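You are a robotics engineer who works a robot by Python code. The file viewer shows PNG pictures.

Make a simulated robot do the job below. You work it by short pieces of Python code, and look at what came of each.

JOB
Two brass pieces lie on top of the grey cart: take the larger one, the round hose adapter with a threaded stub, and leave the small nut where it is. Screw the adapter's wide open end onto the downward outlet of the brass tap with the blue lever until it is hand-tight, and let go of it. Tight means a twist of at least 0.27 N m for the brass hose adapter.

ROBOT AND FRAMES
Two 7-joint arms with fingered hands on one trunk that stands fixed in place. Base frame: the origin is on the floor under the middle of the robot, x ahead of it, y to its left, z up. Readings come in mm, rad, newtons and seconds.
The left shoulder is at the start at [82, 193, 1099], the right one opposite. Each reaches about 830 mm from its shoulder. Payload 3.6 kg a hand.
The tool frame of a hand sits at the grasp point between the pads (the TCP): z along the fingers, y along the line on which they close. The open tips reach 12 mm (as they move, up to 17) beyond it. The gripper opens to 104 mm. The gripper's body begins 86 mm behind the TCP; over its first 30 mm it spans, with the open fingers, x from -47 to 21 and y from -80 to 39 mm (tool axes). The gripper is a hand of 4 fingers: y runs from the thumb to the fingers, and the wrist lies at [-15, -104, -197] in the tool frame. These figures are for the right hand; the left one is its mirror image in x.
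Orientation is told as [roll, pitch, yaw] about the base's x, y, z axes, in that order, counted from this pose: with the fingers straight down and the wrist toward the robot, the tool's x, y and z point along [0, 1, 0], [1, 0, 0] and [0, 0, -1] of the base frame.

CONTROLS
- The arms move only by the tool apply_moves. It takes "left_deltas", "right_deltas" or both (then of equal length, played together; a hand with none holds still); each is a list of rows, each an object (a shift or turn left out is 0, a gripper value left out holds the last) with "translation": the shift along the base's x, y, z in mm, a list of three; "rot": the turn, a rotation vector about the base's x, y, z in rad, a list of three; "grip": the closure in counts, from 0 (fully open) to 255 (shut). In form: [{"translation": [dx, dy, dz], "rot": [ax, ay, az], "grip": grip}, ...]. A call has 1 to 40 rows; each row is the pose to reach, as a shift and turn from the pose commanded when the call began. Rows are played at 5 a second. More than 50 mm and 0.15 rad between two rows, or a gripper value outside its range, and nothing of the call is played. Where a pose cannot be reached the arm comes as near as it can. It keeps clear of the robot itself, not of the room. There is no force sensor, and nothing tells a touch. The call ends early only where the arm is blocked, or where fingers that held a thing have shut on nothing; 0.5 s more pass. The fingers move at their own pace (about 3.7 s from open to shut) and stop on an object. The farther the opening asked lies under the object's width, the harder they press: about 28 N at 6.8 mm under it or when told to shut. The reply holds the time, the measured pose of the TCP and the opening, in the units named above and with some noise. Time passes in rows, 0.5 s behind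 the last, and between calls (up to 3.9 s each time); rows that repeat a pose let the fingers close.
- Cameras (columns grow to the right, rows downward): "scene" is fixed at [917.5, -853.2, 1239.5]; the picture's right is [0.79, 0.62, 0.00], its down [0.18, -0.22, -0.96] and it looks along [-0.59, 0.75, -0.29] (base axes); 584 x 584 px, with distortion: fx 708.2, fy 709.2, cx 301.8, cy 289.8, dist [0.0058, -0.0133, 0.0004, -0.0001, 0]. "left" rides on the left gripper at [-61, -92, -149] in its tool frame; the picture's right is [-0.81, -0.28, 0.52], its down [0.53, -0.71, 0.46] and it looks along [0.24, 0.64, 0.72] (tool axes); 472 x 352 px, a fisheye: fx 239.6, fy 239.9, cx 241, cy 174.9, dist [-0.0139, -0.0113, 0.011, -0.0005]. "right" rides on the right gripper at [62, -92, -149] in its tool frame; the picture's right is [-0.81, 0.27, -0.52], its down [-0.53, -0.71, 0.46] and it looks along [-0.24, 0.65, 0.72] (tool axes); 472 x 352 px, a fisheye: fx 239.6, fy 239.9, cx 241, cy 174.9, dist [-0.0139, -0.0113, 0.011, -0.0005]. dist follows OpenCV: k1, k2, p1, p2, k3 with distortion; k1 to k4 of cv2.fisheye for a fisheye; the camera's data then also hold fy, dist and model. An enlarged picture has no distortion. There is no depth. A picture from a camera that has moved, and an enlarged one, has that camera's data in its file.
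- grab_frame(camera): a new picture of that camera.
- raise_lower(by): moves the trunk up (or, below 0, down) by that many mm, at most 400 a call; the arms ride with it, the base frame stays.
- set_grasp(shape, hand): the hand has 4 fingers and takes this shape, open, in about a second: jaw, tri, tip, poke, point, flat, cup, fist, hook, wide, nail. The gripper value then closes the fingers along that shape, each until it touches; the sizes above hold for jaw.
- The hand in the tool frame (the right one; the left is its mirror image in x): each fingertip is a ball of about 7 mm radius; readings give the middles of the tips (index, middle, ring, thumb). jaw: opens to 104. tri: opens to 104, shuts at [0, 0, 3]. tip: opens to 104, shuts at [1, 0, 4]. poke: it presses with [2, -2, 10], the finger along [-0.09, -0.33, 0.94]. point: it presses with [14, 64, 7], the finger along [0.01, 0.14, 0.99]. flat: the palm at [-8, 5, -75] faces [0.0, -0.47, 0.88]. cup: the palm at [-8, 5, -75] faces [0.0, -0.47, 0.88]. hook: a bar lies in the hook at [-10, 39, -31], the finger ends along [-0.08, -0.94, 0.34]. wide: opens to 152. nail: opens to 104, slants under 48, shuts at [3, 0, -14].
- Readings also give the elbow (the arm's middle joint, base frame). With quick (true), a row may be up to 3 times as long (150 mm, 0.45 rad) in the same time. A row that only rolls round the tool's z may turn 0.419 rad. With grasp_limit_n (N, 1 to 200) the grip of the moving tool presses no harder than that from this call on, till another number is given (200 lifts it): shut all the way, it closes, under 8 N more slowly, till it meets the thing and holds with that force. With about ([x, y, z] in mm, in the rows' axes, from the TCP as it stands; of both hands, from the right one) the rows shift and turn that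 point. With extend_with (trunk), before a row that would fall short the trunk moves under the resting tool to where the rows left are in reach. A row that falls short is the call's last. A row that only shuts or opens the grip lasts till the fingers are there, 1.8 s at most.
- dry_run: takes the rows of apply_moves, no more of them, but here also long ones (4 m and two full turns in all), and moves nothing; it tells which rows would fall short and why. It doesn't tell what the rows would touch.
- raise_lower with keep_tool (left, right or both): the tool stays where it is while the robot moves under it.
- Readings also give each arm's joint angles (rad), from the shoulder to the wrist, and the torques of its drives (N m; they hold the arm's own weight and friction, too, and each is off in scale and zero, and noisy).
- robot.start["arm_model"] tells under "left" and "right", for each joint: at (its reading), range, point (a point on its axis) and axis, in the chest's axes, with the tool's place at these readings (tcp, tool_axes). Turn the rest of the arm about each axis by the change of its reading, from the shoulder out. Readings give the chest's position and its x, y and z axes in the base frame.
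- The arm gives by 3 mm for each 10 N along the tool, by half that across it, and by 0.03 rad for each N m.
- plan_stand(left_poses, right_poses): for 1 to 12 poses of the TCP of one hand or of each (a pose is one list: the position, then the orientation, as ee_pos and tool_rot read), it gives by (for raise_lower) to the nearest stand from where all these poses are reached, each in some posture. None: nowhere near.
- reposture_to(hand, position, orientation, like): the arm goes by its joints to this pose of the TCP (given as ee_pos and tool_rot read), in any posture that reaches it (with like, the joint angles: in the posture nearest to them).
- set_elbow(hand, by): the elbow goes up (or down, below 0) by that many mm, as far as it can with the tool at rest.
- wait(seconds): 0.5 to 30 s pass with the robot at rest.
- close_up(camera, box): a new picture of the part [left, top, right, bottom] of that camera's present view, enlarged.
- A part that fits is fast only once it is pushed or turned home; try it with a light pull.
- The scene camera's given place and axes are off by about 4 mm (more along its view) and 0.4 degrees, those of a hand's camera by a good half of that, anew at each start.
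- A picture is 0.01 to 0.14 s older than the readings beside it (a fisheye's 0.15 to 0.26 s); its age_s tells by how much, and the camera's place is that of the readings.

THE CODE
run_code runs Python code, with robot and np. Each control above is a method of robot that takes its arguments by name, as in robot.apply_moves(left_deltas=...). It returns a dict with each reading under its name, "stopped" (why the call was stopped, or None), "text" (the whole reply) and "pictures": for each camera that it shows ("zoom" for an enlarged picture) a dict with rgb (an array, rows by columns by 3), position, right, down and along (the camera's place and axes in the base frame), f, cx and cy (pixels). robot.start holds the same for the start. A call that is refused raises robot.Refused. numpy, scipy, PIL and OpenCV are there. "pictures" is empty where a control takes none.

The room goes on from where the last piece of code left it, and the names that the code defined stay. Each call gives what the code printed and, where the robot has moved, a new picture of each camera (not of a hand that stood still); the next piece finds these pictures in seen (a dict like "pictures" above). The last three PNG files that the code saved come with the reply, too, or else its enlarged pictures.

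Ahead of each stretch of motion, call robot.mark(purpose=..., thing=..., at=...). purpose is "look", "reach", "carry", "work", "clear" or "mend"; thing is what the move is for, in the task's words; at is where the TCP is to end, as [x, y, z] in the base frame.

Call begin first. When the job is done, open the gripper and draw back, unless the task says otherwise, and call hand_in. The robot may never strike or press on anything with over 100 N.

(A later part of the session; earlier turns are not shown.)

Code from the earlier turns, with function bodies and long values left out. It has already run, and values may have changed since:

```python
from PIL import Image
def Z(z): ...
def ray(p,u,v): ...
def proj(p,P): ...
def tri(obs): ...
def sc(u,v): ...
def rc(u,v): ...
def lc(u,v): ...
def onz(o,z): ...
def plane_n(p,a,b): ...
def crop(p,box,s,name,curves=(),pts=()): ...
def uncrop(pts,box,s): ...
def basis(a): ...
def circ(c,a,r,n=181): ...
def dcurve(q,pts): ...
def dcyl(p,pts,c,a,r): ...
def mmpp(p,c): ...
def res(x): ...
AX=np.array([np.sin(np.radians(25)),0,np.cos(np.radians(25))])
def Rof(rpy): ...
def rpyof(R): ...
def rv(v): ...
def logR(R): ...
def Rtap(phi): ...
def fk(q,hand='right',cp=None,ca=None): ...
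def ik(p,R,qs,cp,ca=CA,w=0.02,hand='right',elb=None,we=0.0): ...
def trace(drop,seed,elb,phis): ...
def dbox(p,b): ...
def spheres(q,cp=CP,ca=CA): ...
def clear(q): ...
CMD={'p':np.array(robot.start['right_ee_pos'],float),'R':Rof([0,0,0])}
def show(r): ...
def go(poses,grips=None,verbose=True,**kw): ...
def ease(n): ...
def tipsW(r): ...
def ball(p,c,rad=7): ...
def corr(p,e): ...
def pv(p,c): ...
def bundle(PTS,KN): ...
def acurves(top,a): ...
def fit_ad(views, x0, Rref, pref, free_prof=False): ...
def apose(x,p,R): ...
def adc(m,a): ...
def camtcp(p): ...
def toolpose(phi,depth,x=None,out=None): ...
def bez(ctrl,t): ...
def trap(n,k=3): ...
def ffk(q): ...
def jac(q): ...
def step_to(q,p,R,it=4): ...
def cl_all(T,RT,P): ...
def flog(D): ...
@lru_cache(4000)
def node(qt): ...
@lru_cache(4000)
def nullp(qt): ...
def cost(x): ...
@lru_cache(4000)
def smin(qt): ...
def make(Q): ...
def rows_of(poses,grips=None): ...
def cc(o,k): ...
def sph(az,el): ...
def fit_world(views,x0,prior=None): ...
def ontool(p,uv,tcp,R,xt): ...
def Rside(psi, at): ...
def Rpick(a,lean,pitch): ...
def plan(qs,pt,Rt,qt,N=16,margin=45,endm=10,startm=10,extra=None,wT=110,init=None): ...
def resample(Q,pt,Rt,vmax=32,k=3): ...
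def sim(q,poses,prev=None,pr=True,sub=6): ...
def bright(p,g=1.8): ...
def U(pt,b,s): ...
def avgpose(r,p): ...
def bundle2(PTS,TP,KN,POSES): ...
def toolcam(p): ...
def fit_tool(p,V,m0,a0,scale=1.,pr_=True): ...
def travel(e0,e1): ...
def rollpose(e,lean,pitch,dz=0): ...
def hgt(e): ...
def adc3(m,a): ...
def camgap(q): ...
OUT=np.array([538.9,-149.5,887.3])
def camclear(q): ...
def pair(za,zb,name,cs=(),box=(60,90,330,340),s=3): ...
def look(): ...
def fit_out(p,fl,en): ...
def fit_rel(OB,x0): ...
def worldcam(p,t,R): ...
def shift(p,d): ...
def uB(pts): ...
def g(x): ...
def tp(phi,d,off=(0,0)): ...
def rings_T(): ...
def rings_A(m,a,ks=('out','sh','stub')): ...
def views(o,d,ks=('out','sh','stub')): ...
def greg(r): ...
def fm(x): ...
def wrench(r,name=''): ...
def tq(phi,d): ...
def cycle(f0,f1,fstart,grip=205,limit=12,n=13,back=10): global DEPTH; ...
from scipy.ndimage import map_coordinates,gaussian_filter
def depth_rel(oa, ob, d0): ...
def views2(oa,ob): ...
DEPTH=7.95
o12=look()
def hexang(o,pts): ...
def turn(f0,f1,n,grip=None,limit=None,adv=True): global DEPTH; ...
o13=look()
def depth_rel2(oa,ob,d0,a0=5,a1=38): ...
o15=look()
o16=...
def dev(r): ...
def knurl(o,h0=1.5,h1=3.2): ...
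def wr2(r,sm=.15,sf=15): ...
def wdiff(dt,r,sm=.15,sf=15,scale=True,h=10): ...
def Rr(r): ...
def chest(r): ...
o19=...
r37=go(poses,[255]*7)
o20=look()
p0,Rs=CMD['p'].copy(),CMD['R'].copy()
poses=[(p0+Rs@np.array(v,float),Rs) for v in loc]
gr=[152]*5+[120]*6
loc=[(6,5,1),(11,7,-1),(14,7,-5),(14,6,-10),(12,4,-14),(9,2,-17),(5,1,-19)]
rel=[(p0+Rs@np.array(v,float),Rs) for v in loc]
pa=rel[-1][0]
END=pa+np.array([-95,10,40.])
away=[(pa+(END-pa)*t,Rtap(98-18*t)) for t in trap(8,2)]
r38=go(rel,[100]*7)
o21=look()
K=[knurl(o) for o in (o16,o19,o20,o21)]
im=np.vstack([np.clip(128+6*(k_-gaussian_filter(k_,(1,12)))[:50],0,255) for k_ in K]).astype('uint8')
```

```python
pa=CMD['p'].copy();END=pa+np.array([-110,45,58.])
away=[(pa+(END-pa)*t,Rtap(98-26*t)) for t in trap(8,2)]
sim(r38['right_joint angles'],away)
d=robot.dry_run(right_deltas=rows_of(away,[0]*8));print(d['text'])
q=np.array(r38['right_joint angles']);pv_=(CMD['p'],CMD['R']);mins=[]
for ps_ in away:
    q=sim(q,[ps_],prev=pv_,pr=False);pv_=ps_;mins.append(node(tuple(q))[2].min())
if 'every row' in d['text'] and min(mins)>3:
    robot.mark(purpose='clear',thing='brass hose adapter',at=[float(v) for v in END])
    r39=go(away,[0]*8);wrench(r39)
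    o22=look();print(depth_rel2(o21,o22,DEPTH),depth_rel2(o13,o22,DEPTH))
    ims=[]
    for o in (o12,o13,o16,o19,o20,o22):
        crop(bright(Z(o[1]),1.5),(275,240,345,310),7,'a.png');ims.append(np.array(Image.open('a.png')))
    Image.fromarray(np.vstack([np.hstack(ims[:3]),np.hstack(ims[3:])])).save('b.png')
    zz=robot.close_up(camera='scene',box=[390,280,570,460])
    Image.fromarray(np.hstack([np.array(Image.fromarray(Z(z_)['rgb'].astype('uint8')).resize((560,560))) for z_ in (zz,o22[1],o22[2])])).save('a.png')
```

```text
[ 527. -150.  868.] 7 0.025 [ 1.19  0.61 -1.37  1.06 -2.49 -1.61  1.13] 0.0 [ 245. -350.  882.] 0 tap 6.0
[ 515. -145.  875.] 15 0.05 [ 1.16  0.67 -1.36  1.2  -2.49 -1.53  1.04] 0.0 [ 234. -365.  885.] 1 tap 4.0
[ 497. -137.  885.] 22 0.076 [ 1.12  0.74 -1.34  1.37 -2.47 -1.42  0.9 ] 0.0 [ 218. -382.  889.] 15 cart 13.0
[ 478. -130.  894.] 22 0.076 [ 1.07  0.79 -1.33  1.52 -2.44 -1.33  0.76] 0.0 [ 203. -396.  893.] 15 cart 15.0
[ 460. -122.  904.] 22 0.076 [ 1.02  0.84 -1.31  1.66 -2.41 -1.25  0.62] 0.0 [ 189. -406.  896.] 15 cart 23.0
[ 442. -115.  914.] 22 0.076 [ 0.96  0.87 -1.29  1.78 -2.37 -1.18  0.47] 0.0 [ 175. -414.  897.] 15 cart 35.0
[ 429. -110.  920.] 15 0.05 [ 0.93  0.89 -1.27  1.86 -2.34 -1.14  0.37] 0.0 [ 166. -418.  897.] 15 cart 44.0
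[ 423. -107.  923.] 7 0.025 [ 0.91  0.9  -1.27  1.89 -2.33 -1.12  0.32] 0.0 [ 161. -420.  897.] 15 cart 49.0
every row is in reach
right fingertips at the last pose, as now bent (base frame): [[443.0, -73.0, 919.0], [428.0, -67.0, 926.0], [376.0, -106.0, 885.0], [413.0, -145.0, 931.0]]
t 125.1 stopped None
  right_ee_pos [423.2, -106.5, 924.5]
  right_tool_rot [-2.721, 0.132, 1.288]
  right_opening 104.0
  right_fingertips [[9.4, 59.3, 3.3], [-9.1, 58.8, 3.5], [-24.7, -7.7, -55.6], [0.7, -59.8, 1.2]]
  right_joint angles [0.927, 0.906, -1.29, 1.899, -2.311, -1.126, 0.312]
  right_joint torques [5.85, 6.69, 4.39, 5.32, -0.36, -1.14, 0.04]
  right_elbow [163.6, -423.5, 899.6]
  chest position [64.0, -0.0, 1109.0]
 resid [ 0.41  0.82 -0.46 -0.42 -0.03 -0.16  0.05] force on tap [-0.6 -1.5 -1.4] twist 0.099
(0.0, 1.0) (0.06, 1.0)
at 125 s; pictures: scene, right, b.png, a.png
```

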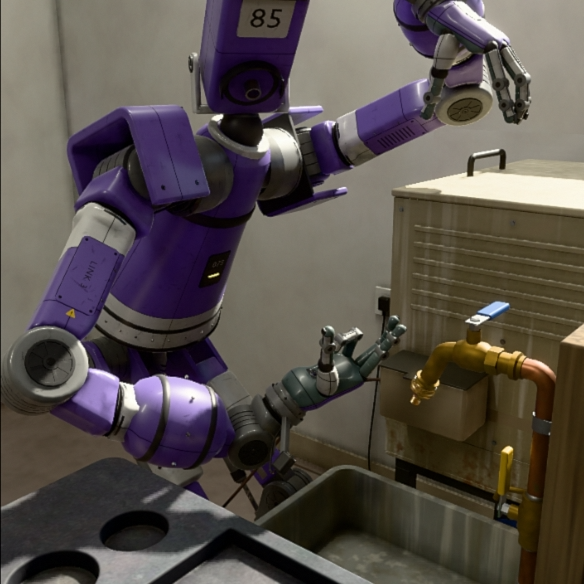

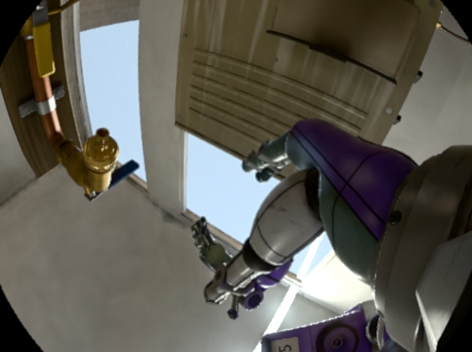

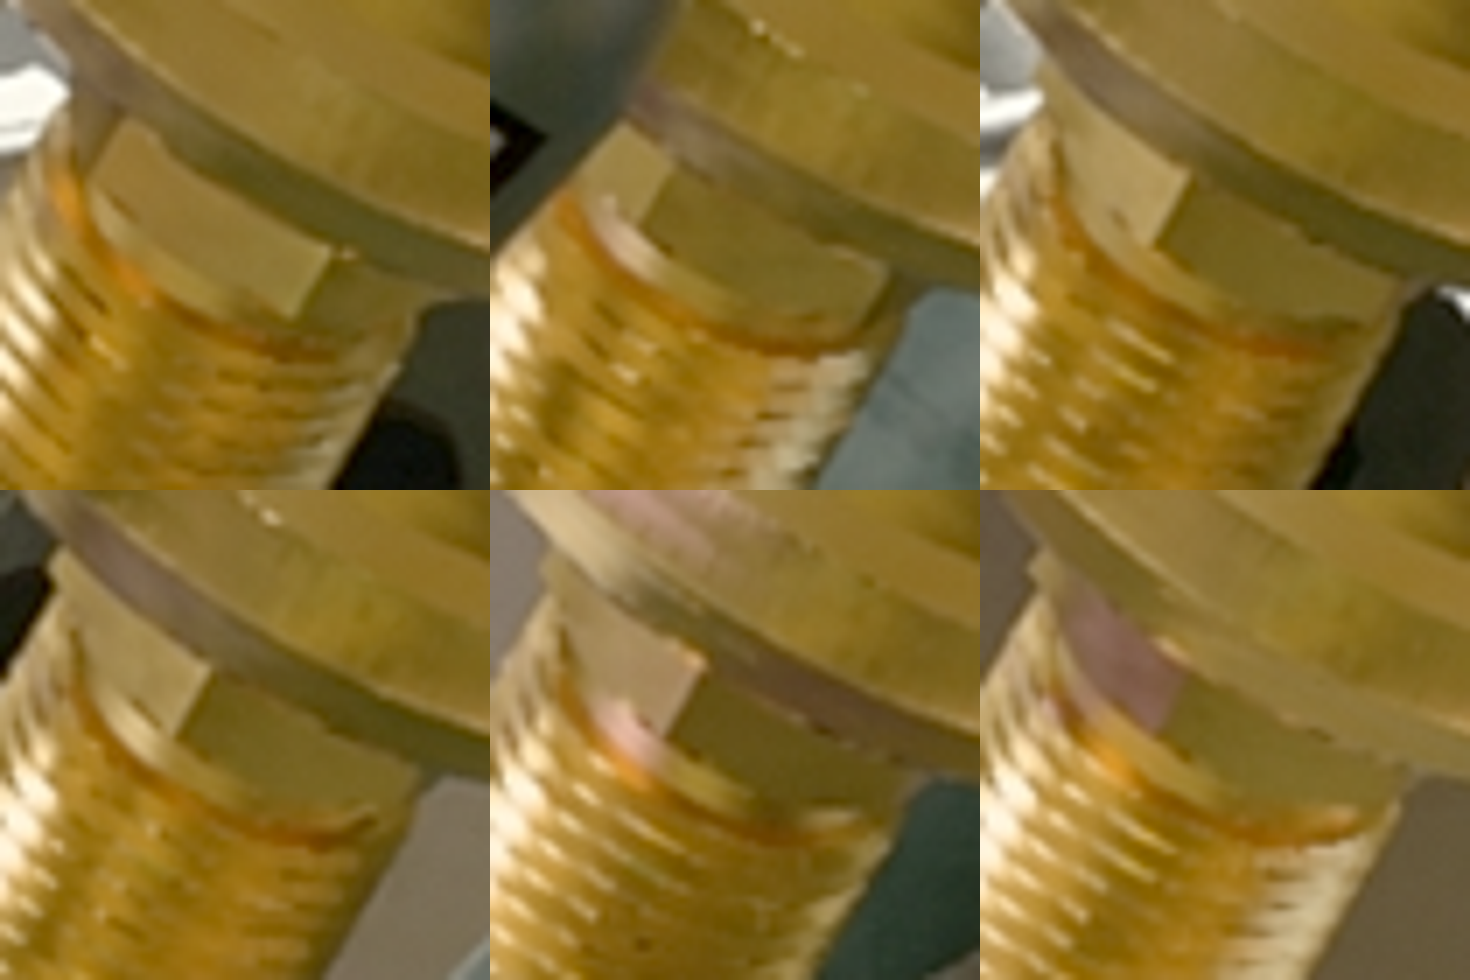

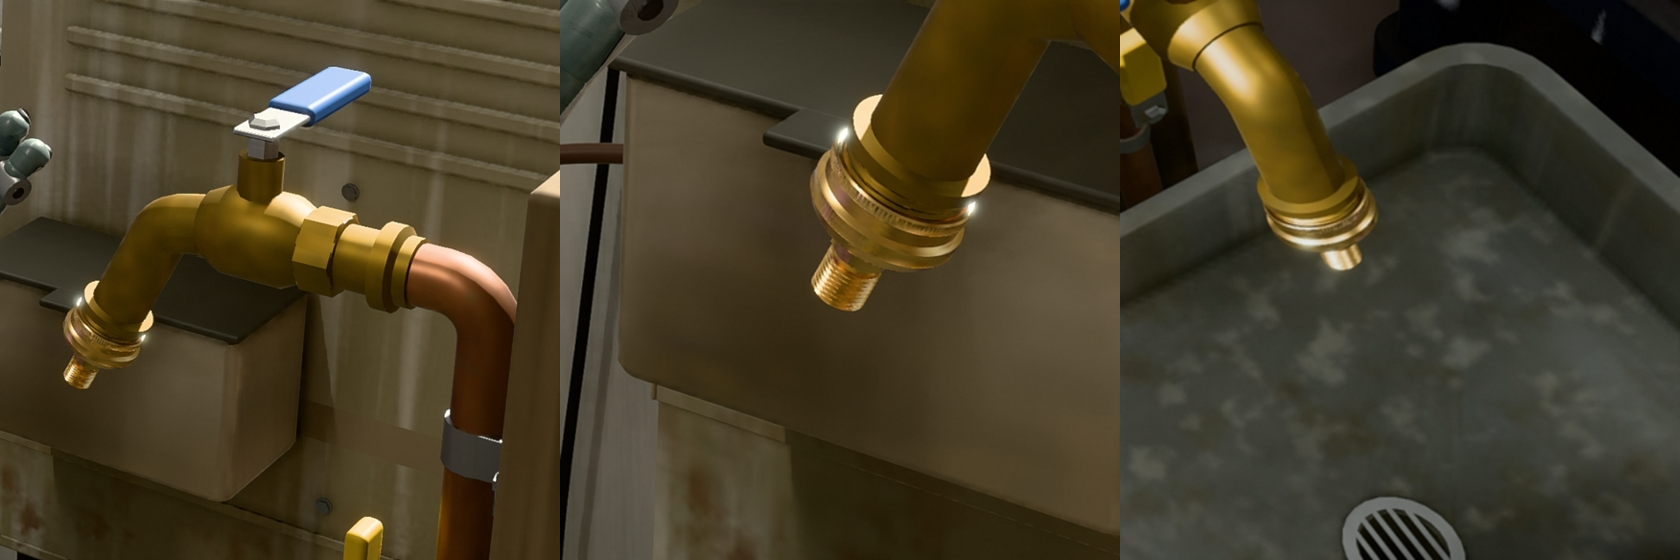

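Request:
hand_in()

```text
Handed in.
```

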